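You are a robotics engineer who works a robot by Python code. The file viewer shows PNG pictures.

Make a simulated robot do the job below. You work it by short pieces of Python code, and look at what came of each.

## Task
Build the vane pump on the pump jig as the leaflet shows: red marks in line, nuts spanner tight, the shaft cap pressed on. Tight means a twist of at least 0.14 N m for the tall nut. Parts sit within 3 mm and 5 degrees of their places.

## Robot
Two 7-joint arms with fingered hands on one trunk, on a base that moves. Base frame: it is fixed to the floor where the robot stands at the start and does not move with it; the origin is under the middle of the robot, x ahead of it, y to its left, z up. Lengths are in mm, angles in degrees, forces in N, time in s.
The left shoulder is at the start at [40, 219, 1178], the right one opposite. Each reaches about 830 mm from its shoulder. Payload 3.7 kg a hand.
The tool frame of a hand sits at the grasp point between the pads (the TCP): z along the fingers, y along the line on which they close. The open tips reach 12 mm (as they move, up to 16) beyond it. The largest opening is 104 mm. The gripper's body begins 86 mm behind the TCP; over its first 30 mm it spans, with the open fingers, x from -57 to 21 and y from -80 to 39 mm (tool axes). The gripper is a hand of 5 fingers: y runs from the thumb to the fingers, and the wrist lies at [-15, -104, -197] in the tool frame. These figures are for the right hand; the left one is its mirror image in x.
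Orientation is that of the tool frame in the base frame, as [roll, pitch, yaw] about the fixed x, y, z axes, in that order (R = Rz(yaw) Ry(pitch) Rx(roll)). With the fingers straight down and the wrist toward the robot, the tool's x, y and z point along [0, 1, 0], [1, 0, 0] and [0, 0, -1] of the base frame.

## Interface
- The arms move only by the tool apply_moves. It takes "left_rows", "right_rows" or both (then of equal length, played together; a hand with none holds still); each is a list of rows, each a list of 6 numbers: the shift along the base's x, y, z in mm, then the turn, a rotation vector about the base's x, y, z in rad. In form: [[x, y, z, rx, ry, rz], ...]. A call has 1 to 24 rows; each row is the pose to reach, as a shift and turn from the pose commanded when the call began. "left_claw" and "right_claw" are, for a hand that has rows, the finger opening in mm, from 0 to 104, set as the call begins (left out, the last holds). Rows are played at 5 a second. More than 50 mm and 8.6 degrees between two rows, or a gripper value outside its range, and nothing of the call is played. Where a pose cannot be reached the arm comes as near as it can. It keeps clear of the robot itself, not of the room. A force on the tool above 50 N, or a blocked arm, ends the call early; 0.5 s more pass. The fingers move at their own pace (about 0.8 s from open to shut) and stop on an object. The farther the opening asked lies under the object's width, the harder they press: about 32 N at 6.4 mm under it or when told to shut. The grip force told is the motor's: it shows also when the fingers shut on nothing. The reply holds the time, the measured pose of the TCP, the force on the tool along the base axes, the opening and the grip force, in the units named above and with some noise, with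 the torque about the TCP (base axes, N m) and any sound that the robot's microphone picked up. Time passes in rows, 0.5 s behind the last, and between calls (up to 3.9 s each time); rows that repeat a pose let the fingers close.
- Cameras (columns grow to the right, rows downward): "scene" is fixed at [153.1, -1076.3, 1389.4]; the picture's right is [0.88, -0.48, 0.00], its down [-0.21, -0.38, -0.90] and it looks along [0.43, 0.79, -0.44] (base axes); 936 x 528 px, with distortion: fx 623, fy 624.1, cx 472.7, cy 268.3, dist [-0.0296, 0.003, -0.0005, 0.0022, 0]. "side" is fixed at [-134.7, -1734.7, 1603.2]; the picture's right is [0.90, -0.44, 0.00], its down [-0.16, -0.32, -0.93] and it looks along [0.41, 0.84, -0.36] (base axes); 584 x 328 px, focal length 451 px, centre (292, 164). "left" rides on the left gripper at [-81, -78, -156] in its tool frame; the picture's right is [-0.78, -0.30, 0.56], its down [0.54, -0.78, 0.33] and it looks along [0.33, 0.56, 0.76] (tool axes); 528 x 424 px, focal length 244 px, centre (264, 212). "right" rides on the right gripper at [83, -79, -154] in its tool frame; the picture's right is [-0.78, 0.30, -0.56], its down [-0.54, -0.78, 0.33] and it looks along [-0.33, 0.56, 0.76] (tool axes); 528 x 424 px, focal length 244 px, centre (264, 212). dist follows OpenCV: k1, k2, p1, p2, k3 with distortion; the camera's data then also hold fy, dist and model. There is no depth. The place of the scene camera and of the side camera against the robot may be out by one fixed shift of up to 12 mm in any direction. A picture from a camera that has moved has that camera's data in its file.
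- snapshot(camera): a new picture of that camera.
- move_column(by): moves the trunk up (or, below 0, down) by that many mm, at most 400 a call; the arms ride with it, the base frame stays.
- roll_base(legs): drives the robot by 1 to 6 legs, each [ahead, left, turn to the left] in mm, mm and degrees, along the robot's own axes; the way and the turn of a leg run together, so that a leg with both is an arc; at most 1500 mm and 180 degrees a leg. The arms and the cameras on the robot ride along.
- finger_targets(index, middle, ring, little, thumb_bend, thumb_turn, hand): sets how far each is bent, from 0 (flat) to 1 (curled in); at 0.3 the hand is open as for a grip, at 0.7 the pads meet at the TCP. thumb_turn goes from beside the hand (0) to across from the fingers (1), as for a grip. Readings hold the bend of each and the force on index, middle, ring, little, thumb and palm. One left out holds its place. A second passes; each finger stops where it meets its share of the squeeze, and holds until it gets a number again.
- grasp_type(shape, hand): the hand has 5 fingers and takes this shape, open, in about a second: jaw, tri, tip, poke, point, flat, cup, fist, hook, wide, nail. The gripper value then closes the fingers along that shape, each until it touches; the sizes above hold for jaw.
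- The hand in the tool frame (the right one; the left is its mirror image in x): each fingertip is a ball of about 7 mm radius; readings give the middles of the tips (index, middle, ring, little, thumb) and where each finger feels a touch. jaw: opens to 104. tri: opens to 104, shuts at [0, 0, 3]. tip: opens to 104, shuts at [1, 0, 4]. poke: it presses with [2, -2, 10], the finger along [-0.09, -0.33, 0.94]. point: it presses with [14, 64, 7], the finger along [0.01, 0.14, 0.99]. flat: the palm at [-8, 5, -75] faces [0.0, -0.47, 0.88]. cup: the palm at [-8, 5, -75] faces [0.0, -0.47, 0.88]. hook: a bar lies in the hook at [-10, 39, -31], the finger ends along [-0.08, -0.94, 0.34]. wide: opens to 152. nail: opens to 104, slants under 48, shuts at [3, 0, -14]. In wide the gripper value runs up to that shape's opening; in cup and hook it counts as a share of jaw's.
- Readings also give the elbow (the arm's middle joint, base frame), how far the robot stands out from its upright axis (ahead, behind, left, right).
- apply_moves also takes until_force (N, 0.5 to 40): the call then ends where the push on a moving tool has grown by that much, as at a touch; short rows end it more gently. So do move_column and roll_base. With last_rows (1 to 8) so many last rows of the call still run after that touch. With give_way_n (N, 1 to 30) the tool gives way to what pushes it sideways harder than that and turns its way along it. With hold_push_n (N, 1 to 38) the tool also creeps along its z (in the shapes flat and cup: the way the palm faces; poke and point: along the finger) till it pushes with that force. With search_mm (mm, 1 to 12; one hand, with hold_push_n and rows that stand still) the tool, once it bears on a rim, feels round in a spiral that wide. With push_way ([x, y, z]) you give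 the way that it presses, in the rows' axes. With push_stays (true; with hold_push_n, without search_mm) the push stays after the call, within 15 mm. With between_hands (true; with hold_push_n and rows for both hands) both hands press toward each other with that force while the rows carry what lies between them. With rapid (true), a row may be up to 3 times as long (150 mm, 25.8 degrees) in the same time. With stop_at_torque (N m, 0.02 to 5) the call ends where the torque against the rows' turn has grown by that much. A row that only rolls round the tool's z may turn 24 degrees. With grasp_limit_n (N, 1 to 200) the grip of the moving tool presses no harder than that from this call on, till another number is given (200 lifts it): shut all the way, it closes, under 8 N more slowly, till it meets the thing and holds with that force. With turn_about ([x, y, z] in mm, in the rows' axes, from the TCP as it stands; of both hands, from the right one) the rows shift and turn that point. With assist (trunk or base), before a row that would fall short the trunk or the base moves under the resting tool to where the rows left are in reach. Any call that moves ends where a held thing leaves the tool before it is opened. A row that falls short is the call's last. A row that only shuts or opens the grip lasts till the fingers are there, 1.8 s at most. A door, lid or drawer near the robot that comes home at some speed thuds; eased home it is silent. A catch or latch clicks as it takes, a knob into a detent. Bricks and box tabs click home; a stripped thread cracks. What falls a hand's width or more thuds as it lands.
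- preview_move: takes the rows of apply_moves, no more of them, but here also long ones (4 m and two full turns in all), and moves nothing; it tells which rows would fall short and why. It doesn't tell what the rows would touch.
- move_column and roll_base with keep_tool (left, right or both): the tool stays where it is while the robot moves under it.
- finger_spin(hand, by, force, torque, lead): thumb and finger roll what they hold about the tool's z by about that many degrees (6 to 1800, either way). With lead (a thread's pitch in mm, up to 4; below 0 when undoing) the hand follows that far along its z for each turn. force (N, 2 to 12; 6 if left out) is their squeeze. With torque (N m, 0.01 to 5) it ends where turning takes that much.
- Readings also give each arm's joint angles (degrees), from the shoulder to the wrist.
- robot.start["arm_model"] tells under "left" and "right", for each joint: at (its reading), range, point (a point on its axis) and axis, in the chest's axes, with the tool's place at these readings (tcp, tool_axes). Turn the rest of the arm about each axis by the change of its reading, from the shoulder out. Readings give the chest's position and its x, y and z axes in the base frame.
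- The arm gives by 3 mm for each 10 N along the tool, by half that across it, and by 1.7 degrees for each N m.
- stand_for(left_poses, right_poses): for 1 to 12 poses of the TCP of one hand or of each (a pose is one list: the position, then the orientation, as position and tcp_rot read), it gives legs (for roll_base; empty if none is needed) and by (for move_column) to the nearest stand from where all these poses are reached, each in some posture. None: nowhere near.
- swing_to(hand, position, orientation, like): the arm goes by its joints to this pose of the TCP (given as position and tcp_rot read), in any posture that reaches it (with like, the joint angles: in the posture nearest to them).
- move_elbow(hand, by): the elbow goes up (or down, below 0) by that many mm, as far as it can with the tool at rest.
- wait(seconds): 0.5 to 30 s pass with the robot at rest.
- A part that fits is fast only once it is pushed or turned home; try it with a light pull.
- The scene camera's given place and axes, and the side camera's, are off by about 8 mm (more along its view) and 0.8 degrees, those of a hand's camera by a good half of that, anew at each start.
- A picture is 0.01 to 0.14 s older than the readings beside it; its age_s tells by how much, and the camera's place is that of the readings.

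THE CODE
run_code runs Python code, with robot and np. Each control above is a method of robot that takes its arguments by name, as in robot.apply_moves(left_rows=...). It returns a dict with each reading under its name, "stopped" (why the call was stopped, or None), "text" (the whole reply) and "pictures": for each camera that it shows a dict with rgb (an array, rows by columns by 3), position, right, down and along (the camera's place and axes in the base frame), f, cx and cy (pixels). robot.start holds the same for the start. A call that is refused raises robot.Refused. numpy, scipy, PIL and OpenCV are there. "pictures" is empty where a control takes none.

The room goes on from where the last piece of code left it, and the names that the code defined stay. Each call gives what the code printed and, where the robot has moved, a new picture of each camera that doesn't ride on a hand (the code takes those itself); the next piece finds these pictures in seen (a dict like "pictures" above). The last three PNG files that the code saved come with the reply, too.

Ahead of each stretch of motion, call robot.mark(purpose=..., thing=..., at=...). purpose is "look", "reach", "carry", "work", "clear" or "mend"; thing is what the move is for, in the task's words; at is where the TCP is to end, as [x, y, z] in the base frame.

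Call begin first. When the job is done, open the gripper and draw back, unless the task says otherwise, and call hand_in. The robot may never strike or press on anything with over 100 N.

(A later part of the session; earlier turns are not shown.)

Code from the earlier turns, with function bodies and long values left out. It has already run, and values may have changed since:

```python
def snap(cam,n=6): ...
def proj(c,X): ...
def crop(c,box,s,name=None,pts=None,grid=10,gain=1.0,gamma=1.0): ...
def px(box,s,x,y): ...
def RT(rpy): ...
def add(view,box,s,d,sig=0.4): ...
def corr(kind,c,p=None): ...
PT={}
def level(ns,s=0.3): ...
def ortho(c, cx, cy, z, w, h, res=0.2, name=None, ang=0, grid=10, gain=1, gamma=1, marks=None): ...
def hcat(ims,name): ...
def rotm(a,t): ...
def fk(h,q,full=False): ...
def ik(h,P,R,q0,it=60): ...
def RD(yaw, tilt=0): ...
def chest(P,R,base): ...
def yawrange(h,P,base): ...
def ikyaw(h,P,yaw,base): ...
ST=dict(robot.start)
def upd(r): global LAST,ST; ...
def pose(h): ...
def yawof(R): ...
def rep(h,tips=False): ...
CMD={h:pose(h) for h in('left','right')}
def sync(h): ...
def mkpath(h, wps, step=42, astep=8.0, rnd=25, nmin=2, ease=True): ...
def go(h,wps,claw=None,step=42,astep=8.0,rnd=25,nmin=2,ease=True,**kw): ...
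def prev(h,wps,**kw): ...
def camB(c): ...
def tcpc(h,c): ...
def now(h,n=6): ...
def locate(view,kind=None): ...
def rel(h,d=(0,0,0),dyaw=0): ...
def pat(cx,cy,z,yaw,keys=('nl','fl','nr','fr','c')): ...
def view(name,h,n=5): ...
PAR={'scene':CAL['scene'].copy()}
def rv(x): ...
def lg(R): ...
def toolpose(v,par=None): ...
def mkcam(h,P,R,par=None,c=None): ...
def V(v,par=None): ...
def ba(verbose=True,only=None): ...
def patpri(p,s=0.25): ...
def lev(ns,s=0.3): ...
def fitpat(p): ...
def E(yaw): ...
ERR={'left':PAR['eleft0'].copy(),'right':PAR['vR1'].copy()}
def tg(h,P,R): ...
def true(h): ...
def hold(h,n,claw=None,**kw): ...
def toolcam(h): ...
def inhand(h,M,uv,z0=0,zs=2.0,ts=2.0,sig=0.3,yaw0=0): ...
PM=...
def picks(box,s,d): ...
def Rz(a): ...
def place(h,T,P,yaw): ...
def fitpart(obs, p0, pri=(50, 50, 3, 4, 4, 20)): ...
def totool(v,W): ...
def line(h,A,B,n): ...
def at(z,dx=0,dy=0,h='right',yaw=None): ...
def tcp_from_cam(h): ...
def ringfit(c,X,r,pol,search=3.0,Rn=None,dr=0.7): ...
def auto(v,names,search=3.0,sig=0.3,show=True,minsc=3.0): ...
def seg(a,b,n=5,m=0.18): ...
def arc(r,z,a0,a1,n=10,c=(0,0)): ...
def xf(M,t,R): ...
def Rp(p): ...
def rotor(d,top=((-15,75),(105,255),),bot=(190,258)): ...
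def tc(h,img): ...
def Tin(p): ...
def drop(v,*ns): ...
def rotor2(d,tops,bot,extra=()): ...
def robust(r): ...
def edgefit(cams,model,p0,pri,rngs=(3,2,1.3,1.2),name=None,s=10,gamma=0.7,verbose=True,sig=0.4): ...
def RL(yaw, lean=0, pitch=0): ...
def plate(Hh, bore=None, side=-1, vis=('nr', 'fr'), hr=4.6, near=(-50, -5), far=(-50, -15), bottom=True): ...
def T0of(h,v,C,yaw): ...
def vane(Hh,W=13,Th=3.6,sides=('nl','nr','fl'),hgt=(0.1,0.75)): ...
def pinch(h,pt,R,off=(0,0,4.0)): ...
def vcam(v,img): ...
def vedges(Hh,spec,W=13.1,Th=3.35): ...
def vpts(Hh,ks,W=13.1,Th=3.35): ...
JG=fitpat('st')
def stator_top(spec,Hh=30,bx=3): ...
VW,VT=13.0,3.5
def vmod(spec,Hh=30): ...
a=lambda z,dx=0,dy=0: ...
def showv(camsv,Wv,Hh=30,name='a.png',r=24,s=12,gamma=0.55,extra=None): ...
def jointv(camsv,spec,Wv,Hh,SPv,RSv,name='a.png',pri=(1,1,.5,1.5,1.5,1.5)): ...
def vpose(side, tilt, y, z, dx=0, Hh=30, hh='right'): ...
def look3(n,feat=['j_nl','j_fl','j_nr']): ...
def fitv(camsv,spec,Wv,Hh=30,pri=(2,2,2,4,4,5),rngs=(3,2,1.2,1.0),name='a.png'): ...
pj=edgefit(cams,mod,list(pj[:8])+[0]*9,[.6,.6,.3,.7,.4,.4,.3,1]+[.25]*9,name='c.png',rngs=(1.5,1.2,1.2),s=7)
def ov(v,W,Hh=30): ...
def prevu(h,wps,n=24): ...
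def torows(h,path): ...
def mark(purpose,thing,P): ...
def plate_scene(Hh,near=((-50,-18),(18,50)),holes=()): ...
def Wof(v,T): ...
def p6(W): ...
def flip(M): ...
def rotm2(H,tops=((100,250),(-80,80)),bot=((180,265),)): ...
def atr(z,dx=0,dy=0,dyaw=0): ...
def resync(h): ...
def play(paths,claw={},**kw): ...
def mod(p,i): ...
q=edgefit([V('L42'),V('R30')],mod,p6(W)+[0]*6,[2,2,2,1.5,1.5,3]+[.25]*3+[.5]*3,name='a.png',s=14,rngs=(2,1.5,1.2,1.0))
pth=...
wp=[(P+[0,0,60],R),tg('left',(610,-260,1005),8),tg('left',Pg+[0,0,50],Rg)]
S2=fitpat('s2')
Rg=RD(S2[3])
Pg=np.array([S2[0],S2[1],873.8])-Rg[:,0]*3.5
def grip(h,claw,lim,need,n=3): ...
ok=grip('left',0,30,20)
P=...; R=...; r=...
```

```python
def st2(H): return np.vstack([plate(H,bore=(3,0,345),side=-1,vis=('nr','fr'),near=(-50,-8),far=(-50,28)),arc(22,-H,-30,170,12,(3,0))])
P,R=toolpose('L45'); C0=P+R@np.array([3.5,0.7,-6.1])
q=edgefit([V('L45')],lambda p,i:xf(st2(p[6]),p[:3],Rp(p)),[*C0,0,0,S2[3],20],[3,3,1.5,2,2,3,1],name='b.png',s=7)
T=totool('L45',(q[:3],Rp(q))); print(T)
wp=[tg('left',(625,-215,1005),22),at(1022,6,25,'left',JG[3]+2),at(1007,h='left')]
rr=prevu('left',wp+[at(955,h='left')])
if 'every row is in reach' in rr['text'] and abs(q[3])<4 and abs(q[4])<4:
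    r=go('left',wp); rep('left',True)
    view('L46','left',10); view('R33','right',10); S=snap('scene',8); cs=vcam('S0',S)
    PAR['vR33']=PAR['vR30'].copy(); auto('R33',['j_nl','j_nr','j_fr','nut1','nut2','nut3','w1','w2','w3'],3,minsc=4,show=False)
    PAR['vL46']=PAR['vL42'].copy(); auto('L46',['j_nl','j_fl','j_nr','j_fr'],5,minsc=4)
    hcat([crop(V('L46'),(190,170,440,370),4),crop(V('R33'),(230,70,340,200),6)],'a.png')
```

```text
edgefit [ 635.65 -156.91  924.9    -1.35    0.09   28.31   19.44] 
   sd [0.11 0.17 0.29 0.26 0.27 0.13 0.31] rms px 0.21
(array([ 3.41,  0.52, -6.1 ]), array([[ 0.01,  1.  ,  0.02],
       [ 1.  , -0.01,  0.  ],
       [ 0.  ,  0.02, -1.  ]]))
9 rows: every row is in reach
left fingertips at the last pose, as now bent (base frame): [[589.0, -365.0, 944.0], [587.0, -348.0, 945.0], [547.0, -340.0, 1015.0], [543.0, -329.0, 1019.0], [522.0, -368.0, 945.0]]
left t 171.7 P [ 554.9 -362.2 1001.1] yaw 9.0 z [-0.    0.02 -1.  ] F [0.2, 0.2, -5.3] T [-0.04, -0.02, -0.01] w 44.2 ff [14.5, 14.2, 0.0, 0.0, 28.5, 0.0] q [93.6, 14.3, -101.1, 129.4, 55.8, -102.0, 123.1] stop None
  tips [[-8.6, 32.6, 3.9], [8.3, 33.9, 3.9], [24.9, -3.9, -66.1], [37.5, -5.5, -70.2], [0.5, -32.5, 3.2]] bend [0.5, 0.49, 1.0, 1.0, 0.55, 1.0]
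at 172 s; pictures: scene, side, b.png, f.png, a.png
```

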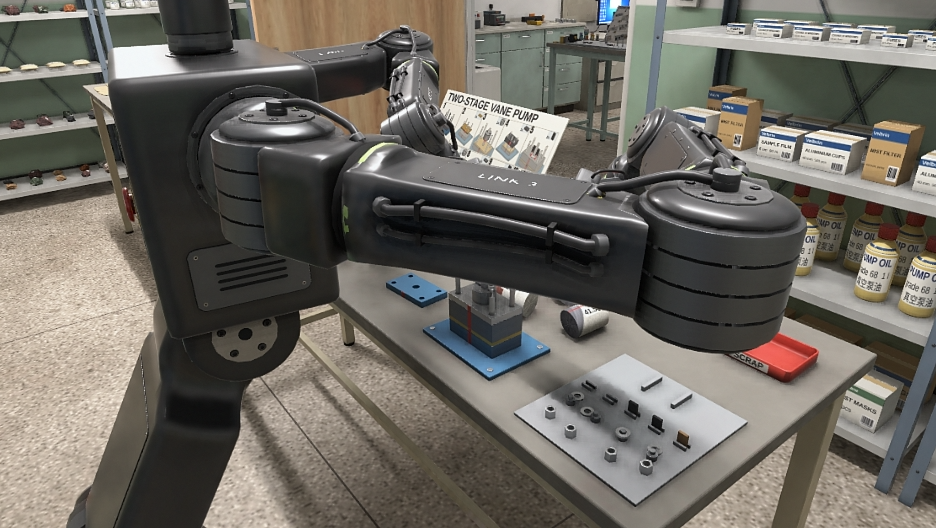

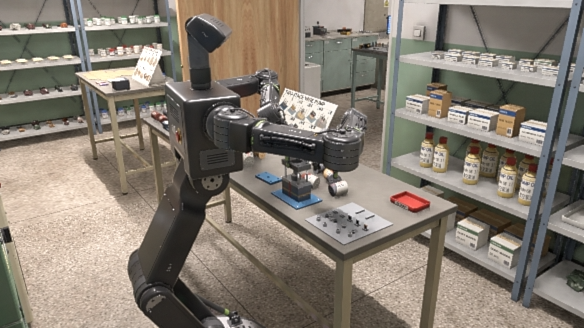

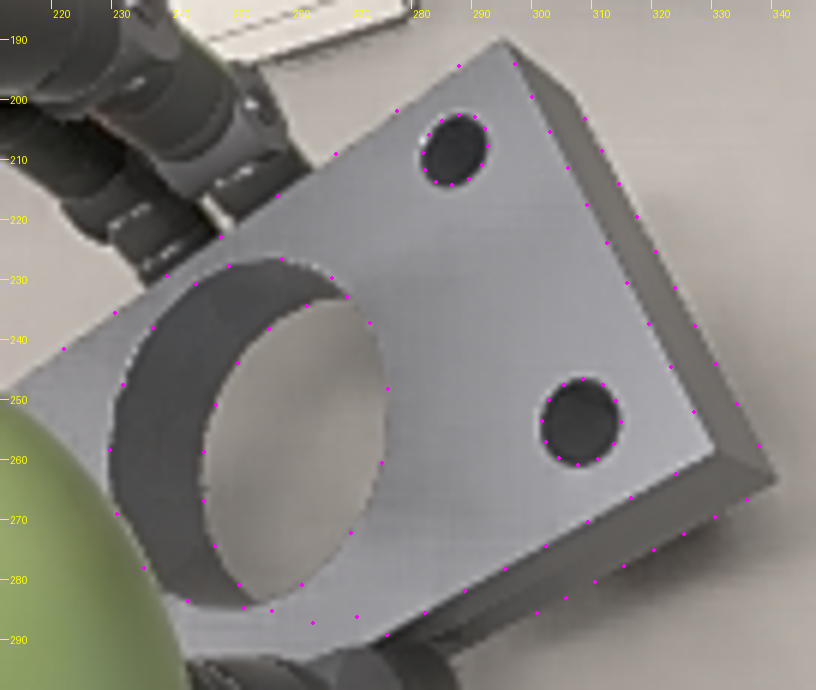

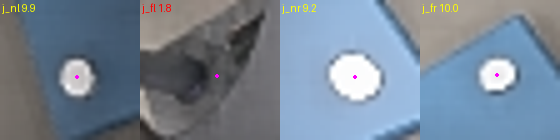

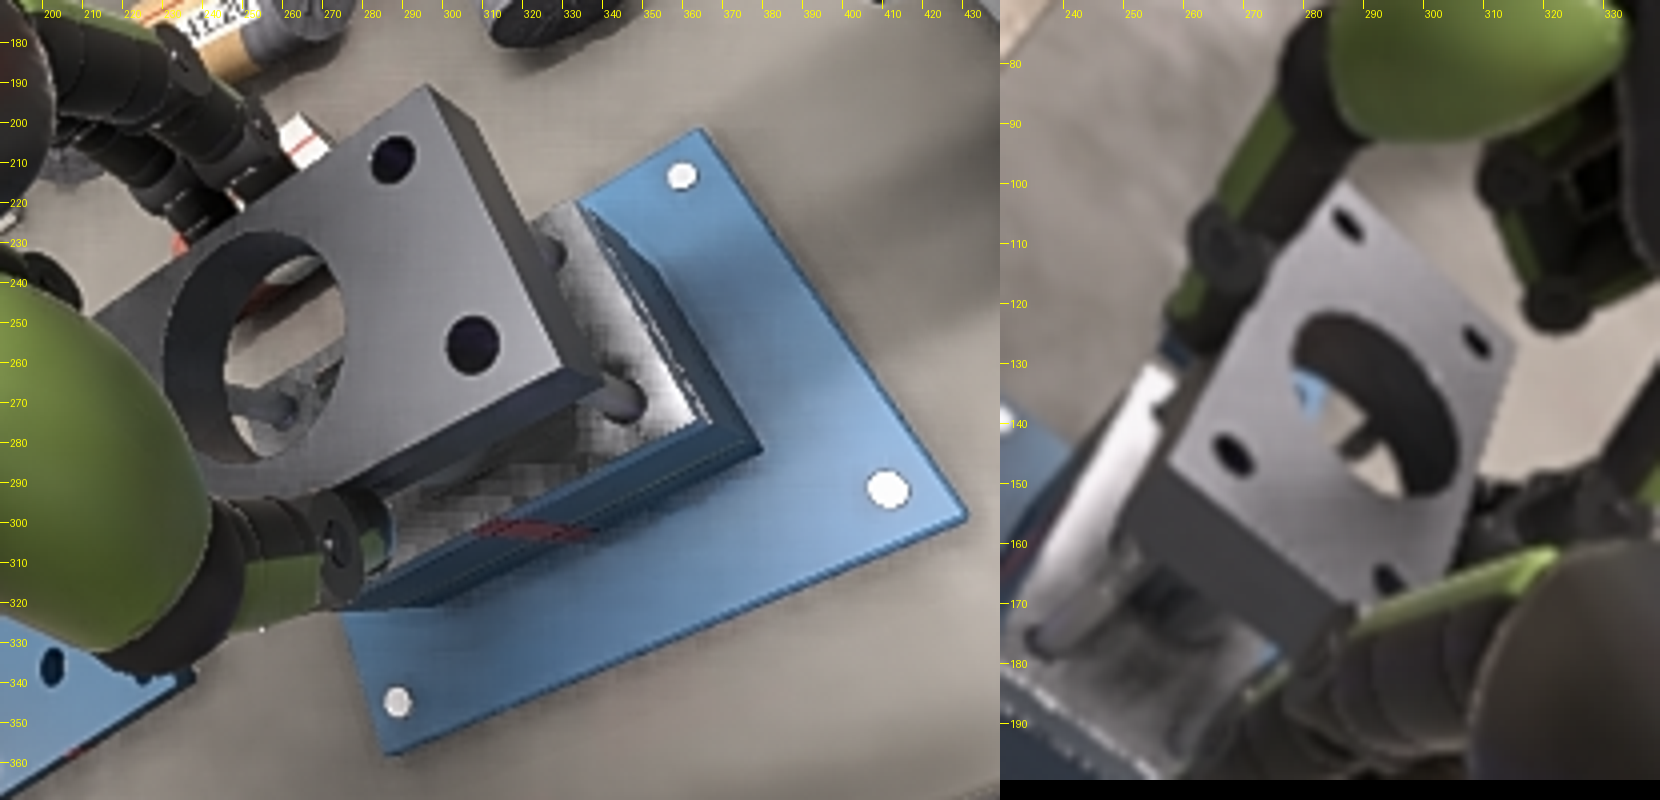

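```python
ba(False); print(PAR['vL46'],PAR['vR33'])
HS=19.7
ML=np.vstack([plate(HS,bore=(3,0,345),side=-1,vis=('nr','fr'),near=(-50,-8),far=(-50,28)),arc(22,-HS,-20,100,10,(3,0))])
MR=np.vstack([seg((-29,-52.5,0),(20,-52.5,0),8,.08),seg((-29,-52.5,-HS),(20,-52.5,-HS),8,.08),seg((-29,52.5,0),(29,52.5,0),8,.08),seg((-29,-50,0),(-29,-15,0),6,.05),seg((-29,20,0),(-29,50,0),6,.05),seg((29,50,0),(29,5,0),6,.05),arc(22,0,0,345,16,(3,0))]+[arc(4.6,0,0,330,10,PM[k][:2]) for k in('nr','nl','fl')])
def mod(p,i): return xf([ML,MR][i],p[:3]+p[6+3*i:9+3*i],Rp(p))
W=Wof('L46',T); print(np.array(p6(W)))
q=edgefit([V('L46'),V('R33')],mod,p6(W)+[0]*6,[2,2,2,1.5,1.5,3]+[.3]*3+[.5]*3,name='a.png',s=8,rngs=(2.5,1.5,1.2,1.0))
print('bottom',q[:3]+Rp(q)@[0,0,-HS], JG)
```

```text
[-1.43  0.9  -1.3  -0.34 -0.19  0.18] [-1.83 -3.15  1.36  0.1   0.36 -0.3 ]
[ 554.67 -359.14 1006.93   -0.12   -0.01    9.53]
edgefit [ 554.59 -358.79 1006.4    -0.56   -0.08    8.26    0.1     0.03    0.08   -0.29   -0.06   -0.25] 
   sd [0.28 0.31 0.35 0.13 0.19 0.11 0.26 0.28 0.27 0.28 0.4  0.35] rms px 0.28
bottom [ 554.65 -358.97  986.7 ] [ 554.72 -359.93  979.81    9.15]
at 172 s; pictures: a.png
```

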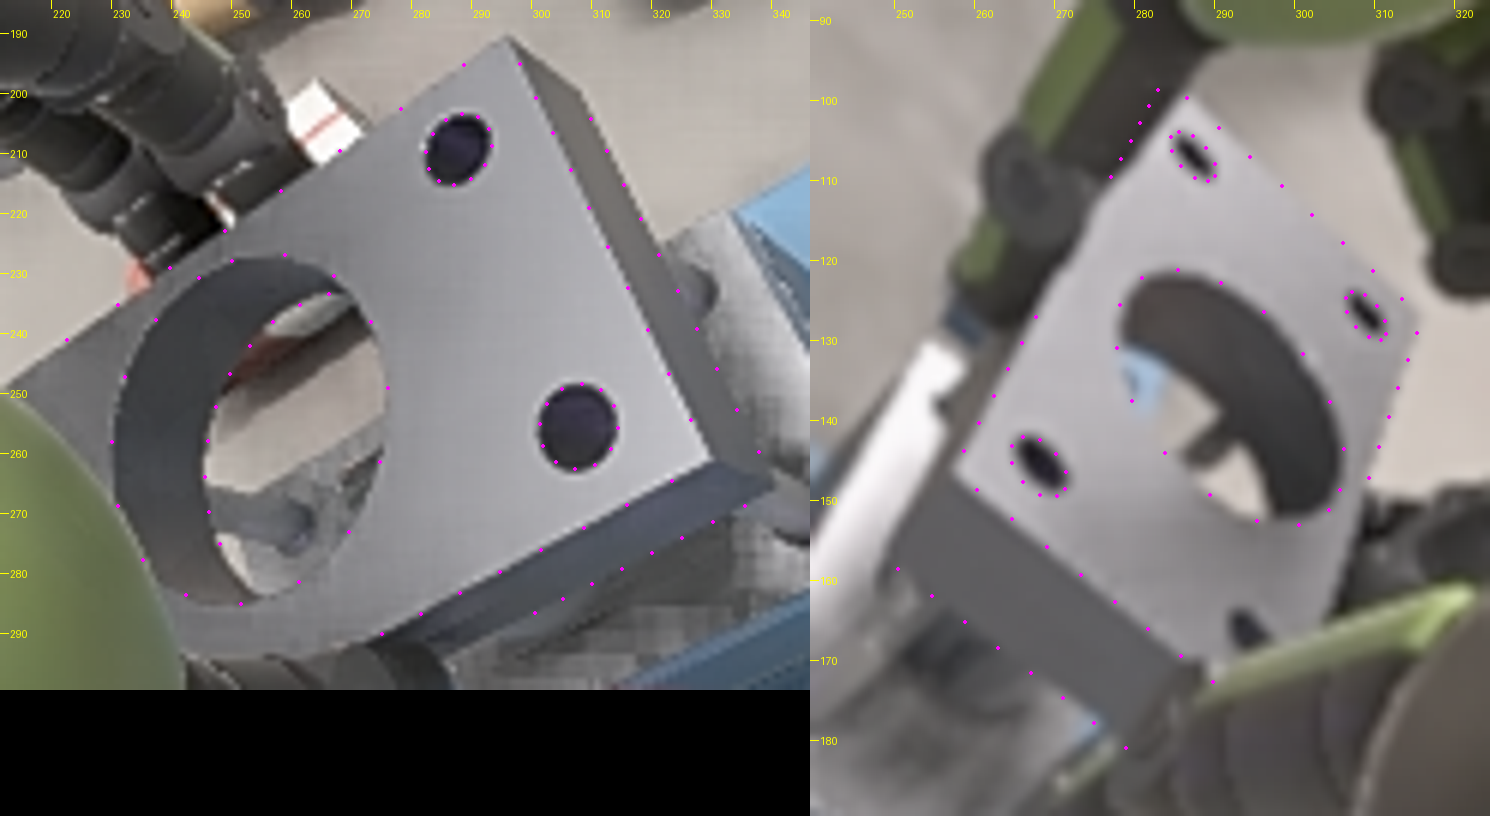

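```python
ERR['left']=PAR['vL46'].copy(); T=totool('L46',(q[:3],Rp(q)))
mark('work','thin stator',at(954.5,h='left'))
pth=[at(z,0,0,'left') for z in (1004,1001,998,995,990,984)]+[at(z,-0.3,0,'left') for z in (978,974.5,971,965,960,956.5,954.5,953.2)]
r=play({'left':pth},until_force=9); rep('left',True); print(CMD['left'][0]-pth[-1][0],ST['left_touch'])
view('L47','left',6); view('R34','right',6)
hcat([crop(V('L47'),(190,170,440,370),4),crop(V('R34'),(220,90,330,210),7)],'a.png')
```

```text
left t 174.8 P [ 555.6 -362.8  951.4] yaw 9.5 z [-0.    0.03 -1.  ] F [0.6, 1.0, -2.6] T [0.04, 0.04, 0.0] w 44.2 ff [14.9, 14.5, 0.1, 0.0, 28.8, 0.0] q [91.4, 11.4, -110.2, 126.2, 50.3, -97.3, 127.5] stop None
  tips [[-8.3, 33.8, 4.1], [8.3, 33.9, 3.9], [24.9, -3.9, -66.1], [37.5, -5.5, -70.2], [-0.2, -33.3, 3.2]] bend [0.5, 0.5, 1.0, 1.0, 0.55, 1.0]
[0. 0. 0.] [[-7.9, 30.1, 4.3], [7.5, 30.5, 4.3], None, None, [0.8, -28.3, 2.7]]
at 175 s; pictures: scene, side, a.png
```

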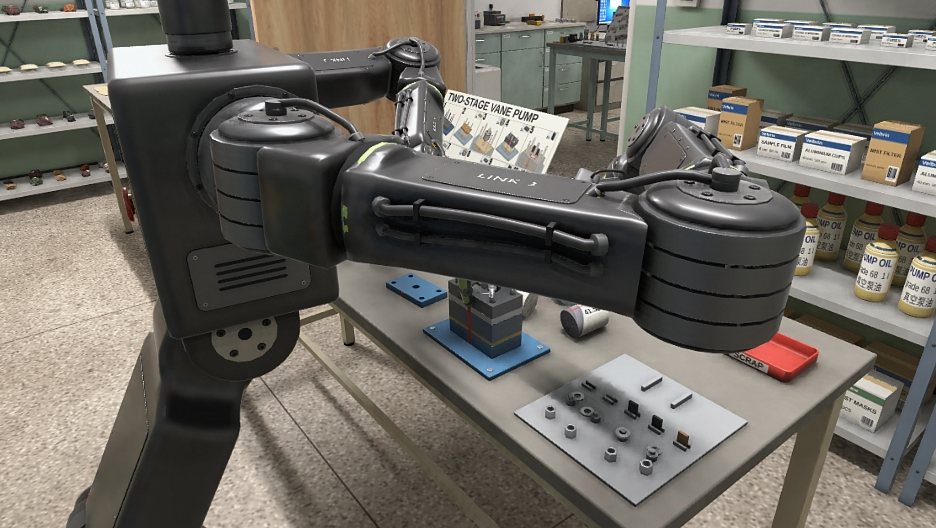

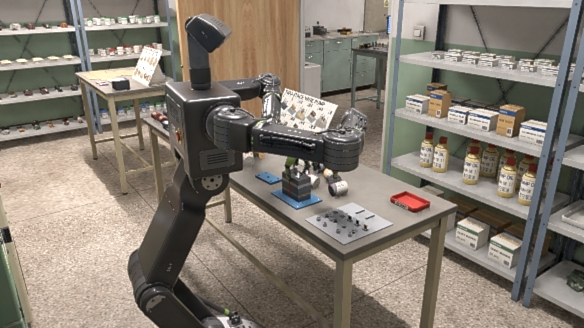

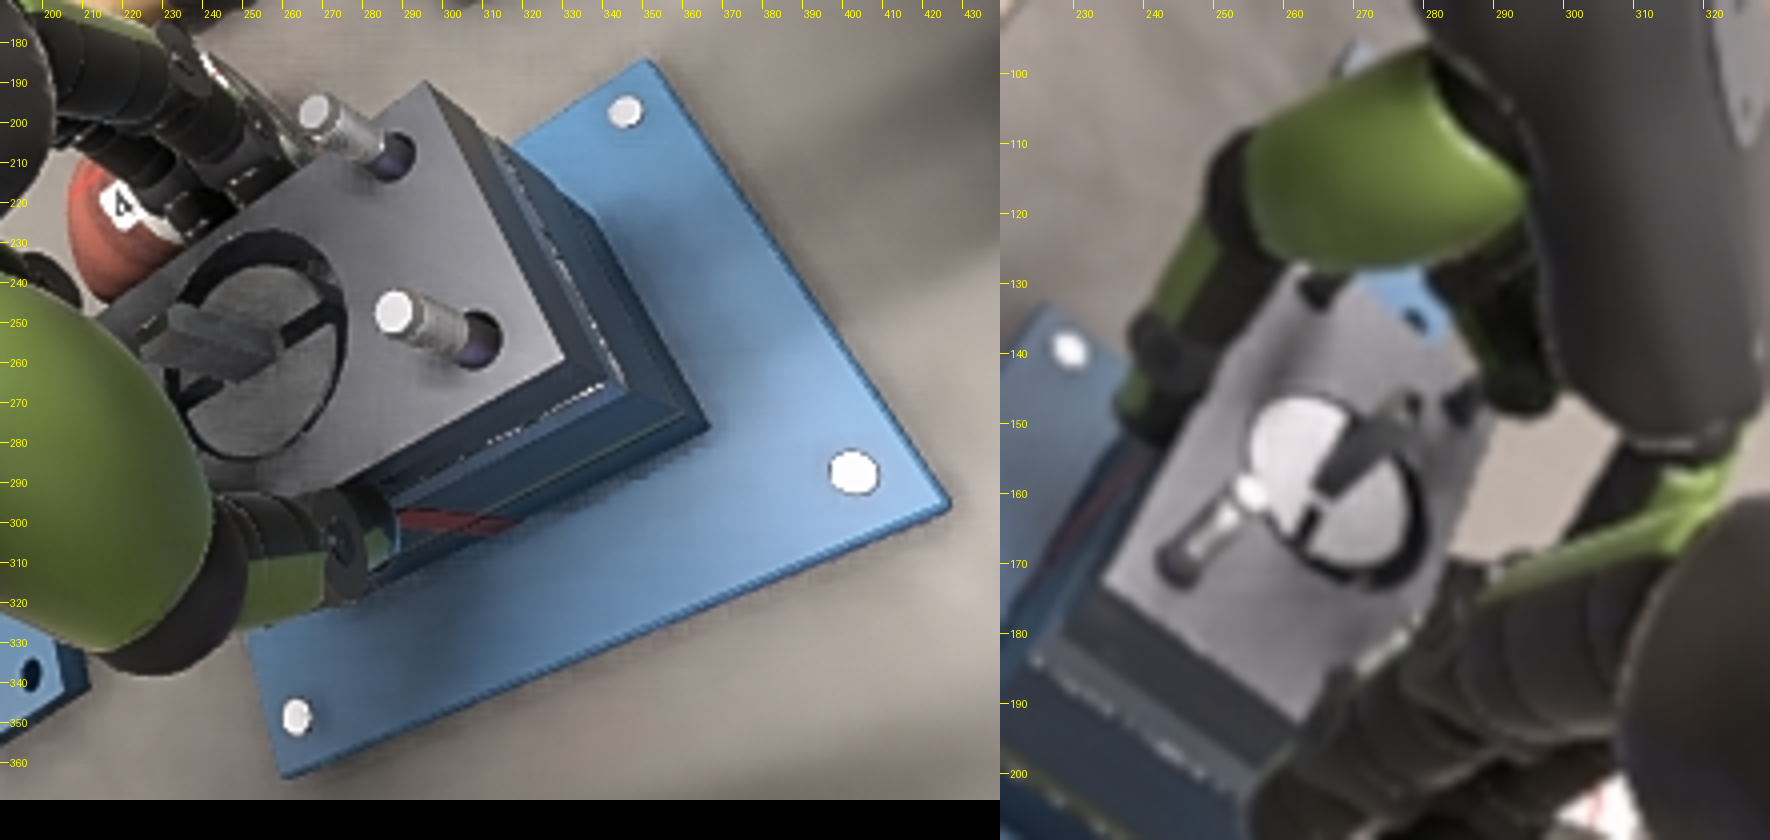

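```python
P,R=CMD['left']
parkL=tg('left',(575,-205,985),-25)
wp=[(P+[0,0,58],R),tg('left',(590,-270,1000),-10),parkL]
prevu('left',wp)
mark('clear','thin stator',parkL)
r=play({'left':[(P+[0,0,-1.5],R),(P+[0,0,-1.5],R)]},{'left':76}); rep('left')
```

```text
7 rows: every row is in reach
left fingertips at the last pose, as now bent (base frame): [[602.0, -227.0, 981.0], [609.0, -213.0, 981.0], [582.0, -181.0, 1051.0], [585.0, -169.0, 1055.0], [545.0, -191.0, 982.0]]
left t 176.3 P [ 554.3 -363.6  945.5] yaw 9.5 z [-0.    0.04 -1.  ] F [-0.7, -0.6, -0.7] T [0.04, 0.01, 0.02] w 75.8 ff [0.0, 0.0, 0.0, 0.0, 0.1, 0.0] q [90.9, 11.4, -110.8, 126.0, 49.6, -97.1, 127.6] stop None
at 176 s; pictures: scene, side
```

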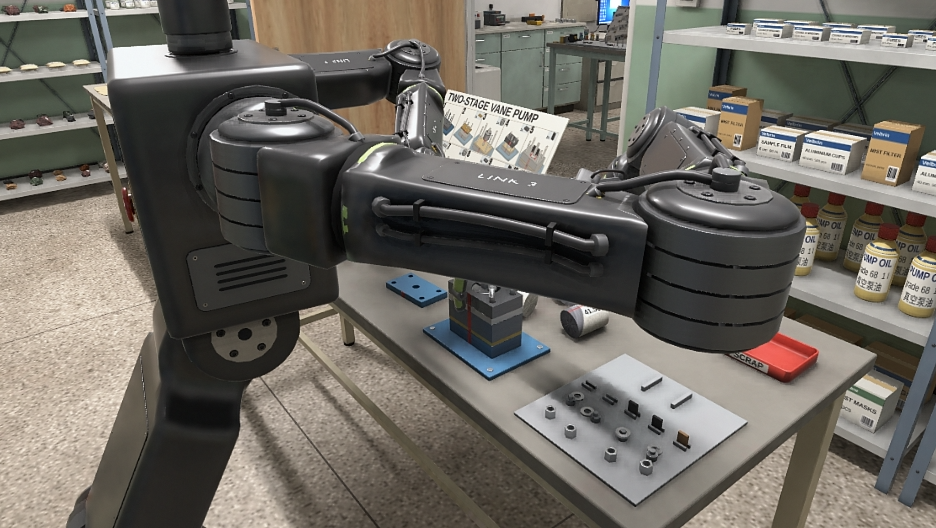

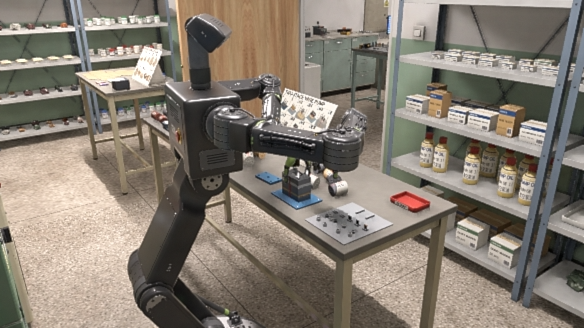

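```python
P,R=CMD['left']
parkL=tg('left',(548,-125,985),-50)
wp=[(P+[0,0,58],R),tg('left',(600,-250,1000),-20),parkL]
prevu('left',wp)
prevu('left',wp+[tg('left',(560,-150,940),-10),tg('left',(531,-161,900),13),tg('left',(531,-161,872),13),tg('left',(535,-162,890),13),tg('left',(595,-220,960),11),tg('left',(585,-300,1015),10),tg('left',(555,-363,1010),9.2),tg('left',(555,-363,965),9.2)])
prevu('left',wp+[tg('left',(545,-150,940),-110),tg('left',(531,-155,900),-167),tg('left',(531,-155,872),-167),tg('left',(535,-162,950),-167),tg('left',(555,-340,1015),-170),tg('left',(555,-357,965),-171)])
ERR['right']=PAR['vR33'].copy()
prevu('right',[tg('right',(600,-400,1030),50),tg('right',(535,-165,940),13),tg('right',(531,-158,872),13)])
```

```text
11 rows: every row is in reach
left fingertips at the last pose, as now bent (base frame): [[571.0, -165.0, 981.0], [584.0, -154.0, 981.0], [563.0, -104.0, 1040.0], [571.0, -96.0, 1047.0], [518.0, -89.0, 982.0]]
27 rows: every row is in reach
left fingertips at the last pose, as now bent (base frame): [[601.0, -364.0, 961.0], [598.0, -347.0, 961.0], [544.0, -340.0, 1020.0], [541.0, -329.0, 1027.0], [509.0, -371.0, 962.0]]
34 rows: every row is in reach
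left fingertips at the last pose, as now bent (base frame): [[509.0, -356.0, 961.0], [512.0, -373.0, 961.0], [566.0, -381.0, 1019.0], [569.0, -392.0, 1026.0], [601.0, -350.0, 961.0]]
16 rows: right hand would fall short: row 10, 11, 12, 13, 14, 15, 16 (row 10: the arm would meet the other arm; short by 39.0 mm and 6.0 degrees; no clear posture reaches the last pose from here; it does with the base 71.0 mm ahead and 71.0 to the left; it does with the tool turned by [13.0, -8.0, 0.0] degrees about the base axes; with assist the robot looks for a place from which the rows are in reach)
right fingertips at the last pose, as now bent (base frame): [[573.0, -138.0, 868.0], [577.0, -154.0, 868.0], [529.0, -182.0, 927.0], [531.0, -194.0, 932.0], [485.0, -166.0, 868.0]]
at 176 s; pictures: scene, side
```

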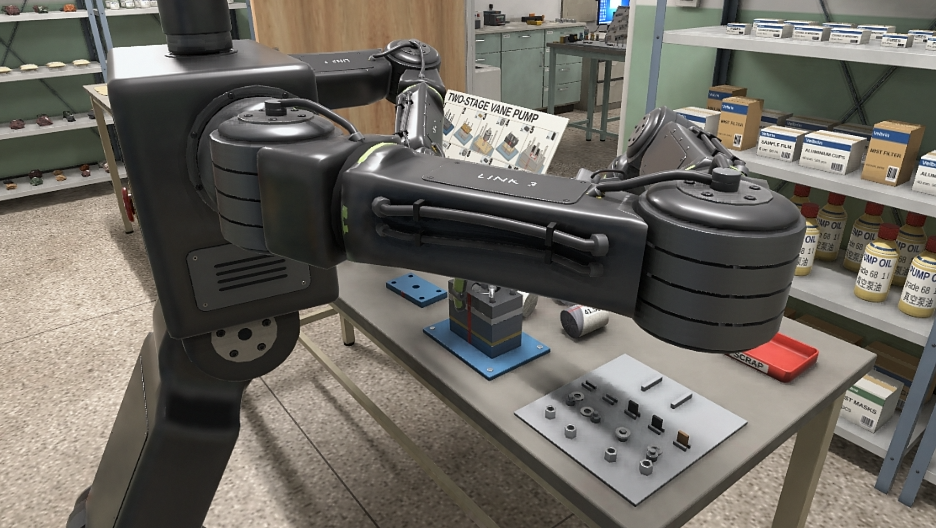

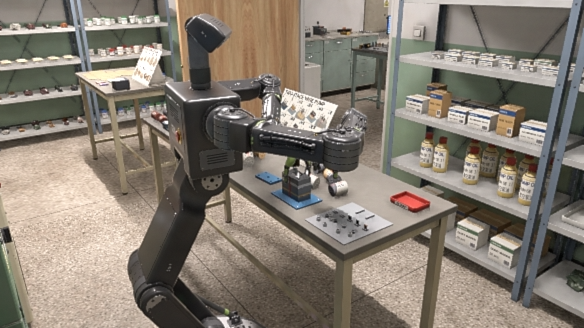

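```python
r=go('left',wp); rep('left')
view('L48','left',12); view('R35','right',12); S=snap('scene',8); cs=vcam('S0',S)
PAR['vR35']=PAR['vR33'].copy(); auto('R35',['j_nl','j_nr','j_fr','nut1','nut2','nut3','w1','w2','w3','st_nl','st_nr','st_fl'],3,minsc=4,show=False)
PAR['vL48']=PAR['vL39'].copy(); auto('L48',['j_nl','j_fl','j_nr','st_nl','st_fl'],5,minsc=4); ba(False); print(PAR['vL48'],PAR['vR35'])
ims=[]
for c in (V('L48'),V('R35'),cs):
    m=proj(c,[*JG[:2],950])[0].astype(int); ims.append(crop(c,(m[0]-45,m[1]-45,m[0]+45,m[1]+55),7,gamma=0.8))
hcat(ims,'a.png')
```

```text
left t 179.6 P [ 548.4 -125.6  985.1] yaw -50.2 z [-0.01 -0.   -1.  ] F [0.4, 0.3, -1.0] T [0.01, -0.03, -0.01] w 75.8 ff [0.1, 0.0, 0.0, 0.0, 0.1, 0.0] q [110.4, 85.6, -123.2, 131.9, 85.9, -42.8, -5.3] stop None
[-1.84 -0.13 -1.52 -0.28  0.12  0.01] [-1.9  -1.63  1.57  0.02  0.42 -0.3 ]
at 180 s; pictures: scene, side, f.png, a.png
```

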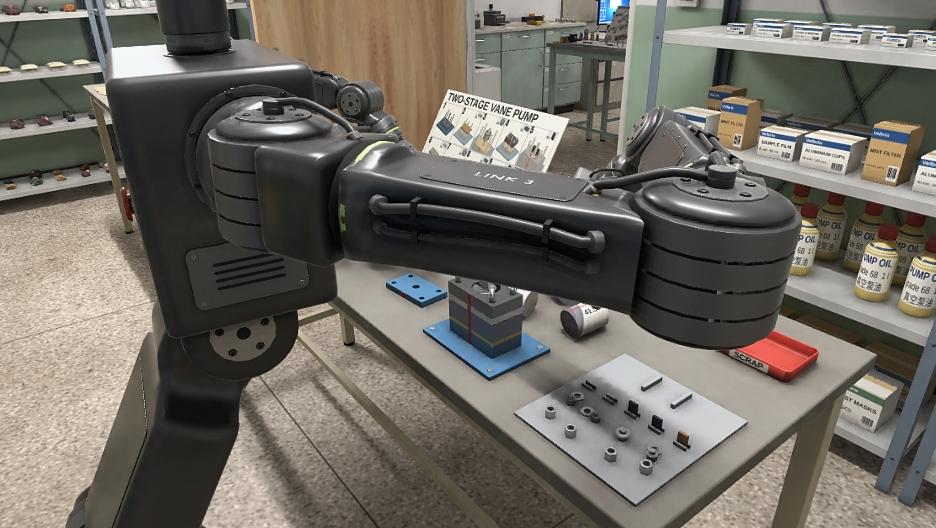

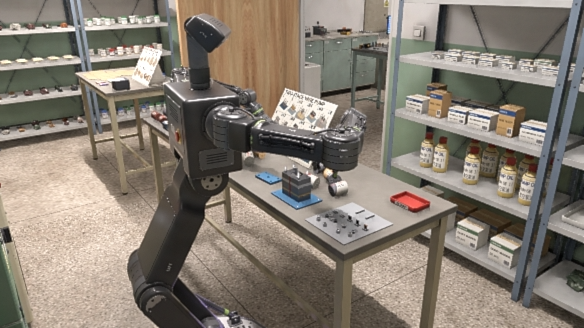

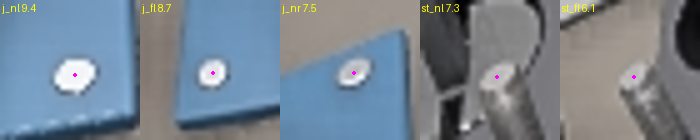

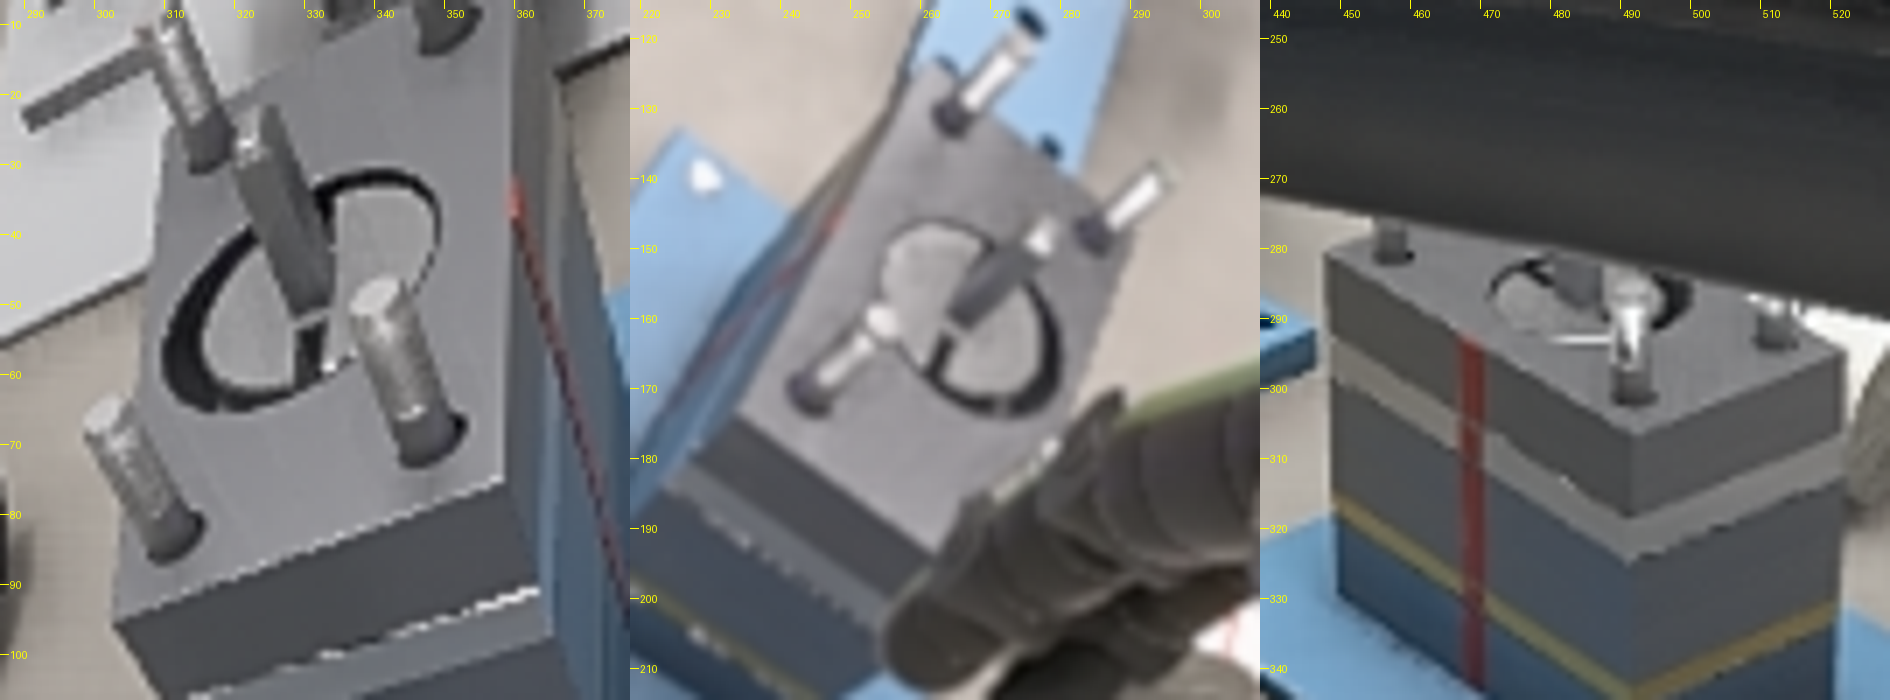

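```python
SPa=[[('e',(-29,52.5),(29,52.5)),('e',(-29,50),(-29,-40)),('e',(29,20),(29,-30)),('b',-50,110),('b',200,270)],
     [('e',(-29,-52.5),(20,-52.5)),('e',(-29,50),(-29,-50)),('e',(29,30),(29,-10)),('b',-90,30),('b',100,200)],
     [('e',(-29,-52.5),(29,-52.5)),('e',(-29,50),(-29,-50))]]
RSa=[[arc(17.95,0,-40,75,10),arc(17.95,0,200,255,6),seg((2.26,7.62,0),(2.26,17.5,0),4),seg((-2.26,7.62,0),(-2.26,17.5,0),4),seg((2.26,7.62,0),(-2.26,7.62,0),2,.35)],
     [arc(17.95,0,-75,30,10),arc(17.95,0,105,190,6),seg((2.26,-7.62,0),(2.26,-17.5,0),4),seg((-2.26,-7.62,0),(-2.26,-17.5,0),4),seg((2.26,-7.62,0),(-2.26,-7.62,0),2,.35)],
     [arc(17.95,0,100,140,3)]]
def mod(p,i):
    sh=p[8+3*i:11+3*i]
    return np.vstack([xf(stator_top(SPa[i]),p[:3]+sh,Rz(p[3])),xf(np.vstack(RSa[i]),p[4:7]+sh,Rz(p[7]))])
pj1=pj.copy()
pj=edgefit([V('L48'),V('R35'),cs],mod,[554.5,-360,954.5,9.2,554.7,-360,954.3,9.4]+[0]*9,[1,1,1.5,1,.6,.6,1,1.5]+[.3]*9,name='a.png',s=8,rngs=(2,1.5,1.2,1.0))
crop(V('R35'),(130,280,270,424),7,'b.png',pts=proj(V('R35'),[PT['v3'],PT['v5']]),gamma=0.7)
```

```text
edgefit [ 554.82 -360.88  955.08    9.41  554.7  -360.1   955.24    9.34   -0.17   -0.08    0.11    0.05   -0.07   -0.19    0.15    0.05    0.19] 
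   sd [0.2  0.26 0.24 0.2  0.21 0.27 0.25 0.62 0.21 0.27 0.25 0.2  0.26 0.25 0.24 0.27 0.24] rms px 0.29
at 180 s; pictures: a.png, b.png
```

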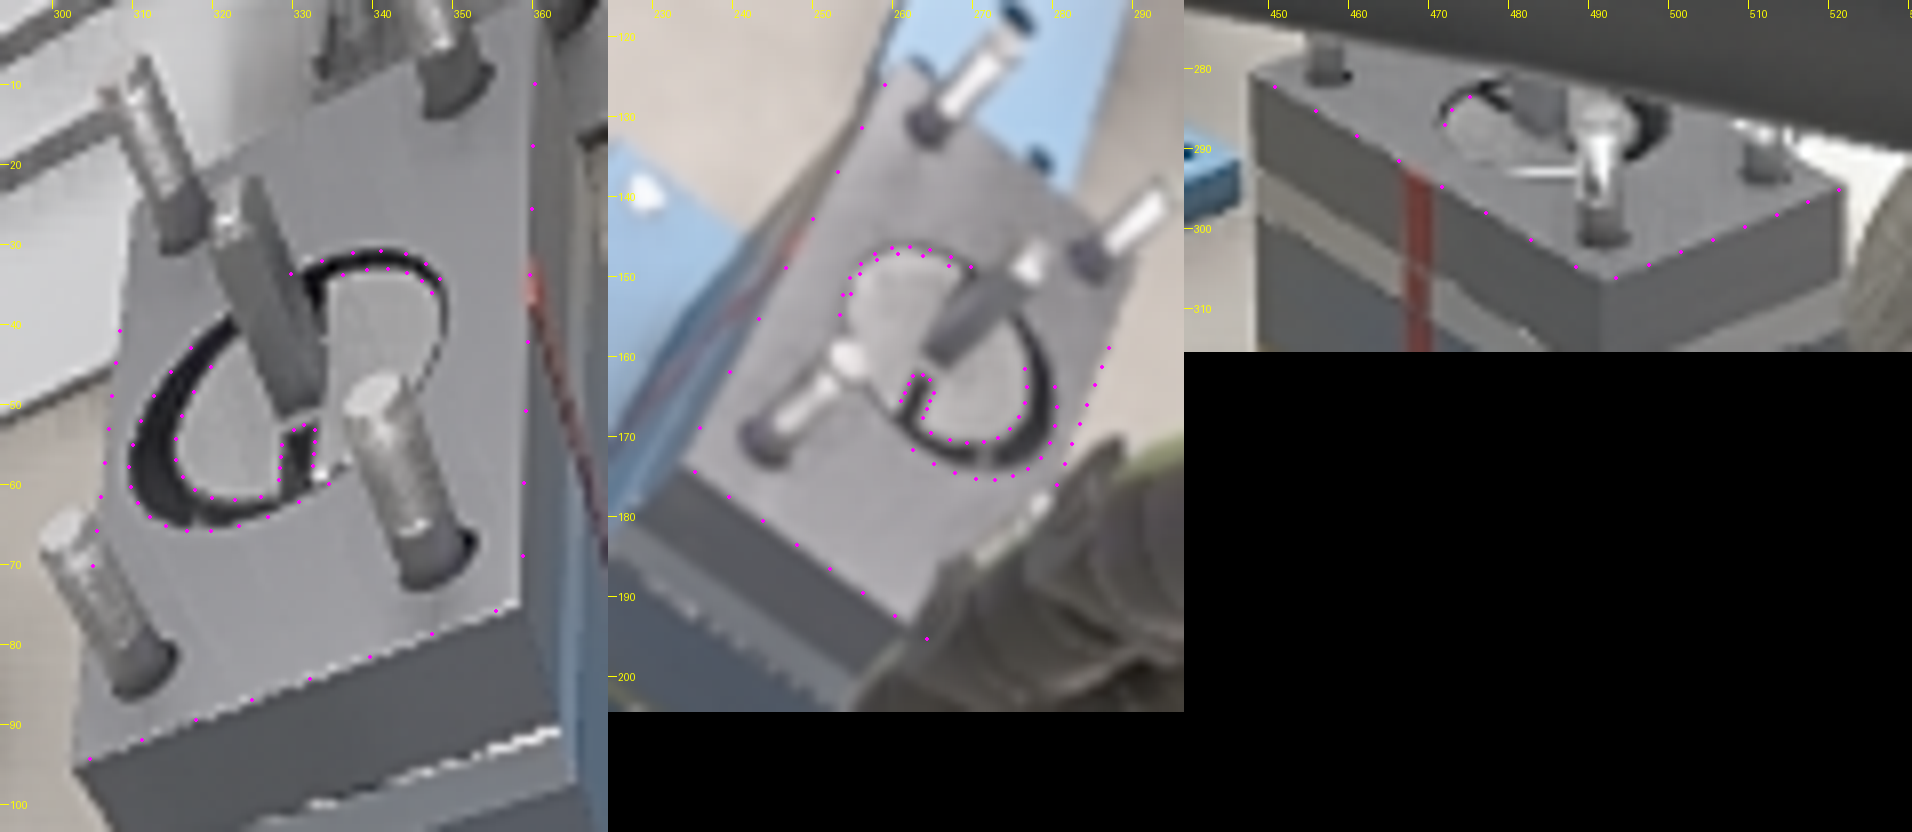

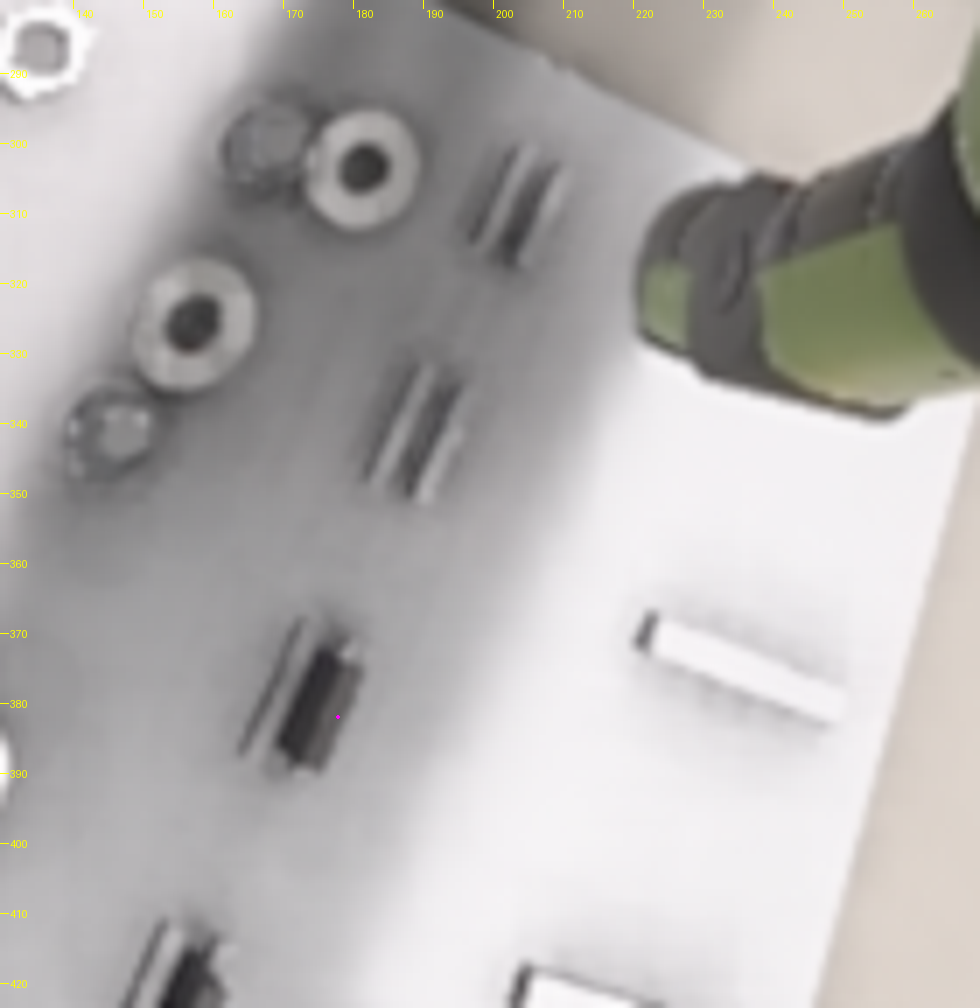

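```python
RC=np.array([554.7,-360.1,955.1]); RY=9.35; f1,f2=E(RY)
ERR['right']=np.array([-1.8,-1.2,0.5,0.35,-0.05,-0.45])
print(PAR['vR18'],PAR['vR19'])
V3=np.array([631,-610.5,884.]); Rv=RL(9.8,8); OFF=(1,-0.8,3.7)
gp=pinch('right',V3+[0,0,-5],Rv,OFF)
mark('reach','short black vane',gp)
upd(robot.grasp_type(shape='tip',hand='right'))
wp=[tg('right',(612,-575,975),RL(45,4)),(gp[0]+[0,0,20],gp[1])]
prevu('right',wp)
r=go('right',wp,claw=20); rep('right',True)
view('R36','right',10); auto('R36',['nut1','nut2','nut3','w1','w2','w3','w4','j_fr','j_nr'],4,minsc=4)
c=V('R36'); M=xf(vedges(20,[('v',k,6,20) for k in('nl','nr','fl')]+[('t','nl','nr'),('t','nl','fl'),('t','fl','fr')],VW,VT),V3,Rz(9.8))
crop(c,(200,215,300,300),10,'a.png',pts=proj(c,M[:,:3]),gamma=0.6)
```

```text
[-1.29 -1.03  1.95  0.37 -0.08 -0.44] [-1.83 -1.22  0.85  0.4  -0.12 -0.4 ]
13 rows: every row is in reach
right fingertips at the last pose, as now bent (base frame): [[690.0, -601.0, 901.0], [629.0, -614.0, 950.0], [628.0, -629.0, 962.0], [629.0, -640.0, 968.0], [573.0, -621.0, 902.0]]
right t 184.1 P [ 631.5 -610.8  903.5] yaw 10.0 z [ 0.03 -0.13 -0.99] F [-0.9, 0.0, 0.3] T [-0.02, -0.02, 0.01] w 20.3 ff [0.0, 0.0, 0.0, 0.0, 0.1, 0.1] q [71.5, 62.3, -97.9, 124.9, 29.8, -64.2, 67.5] stop None
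  tips [[1.1, 17.7, 3.8], [-8.5, -3.5, -47.1], [-24.6, -6.4, -56.1], [-35.7, -8.5, -62.0], [-0.1, -17.5, 2.5]] bend [0.62, 0.93, 0.95, 0.96, 0.62, 1.0]
at 184 s; pictures: scene, side, f.png, a.png
```

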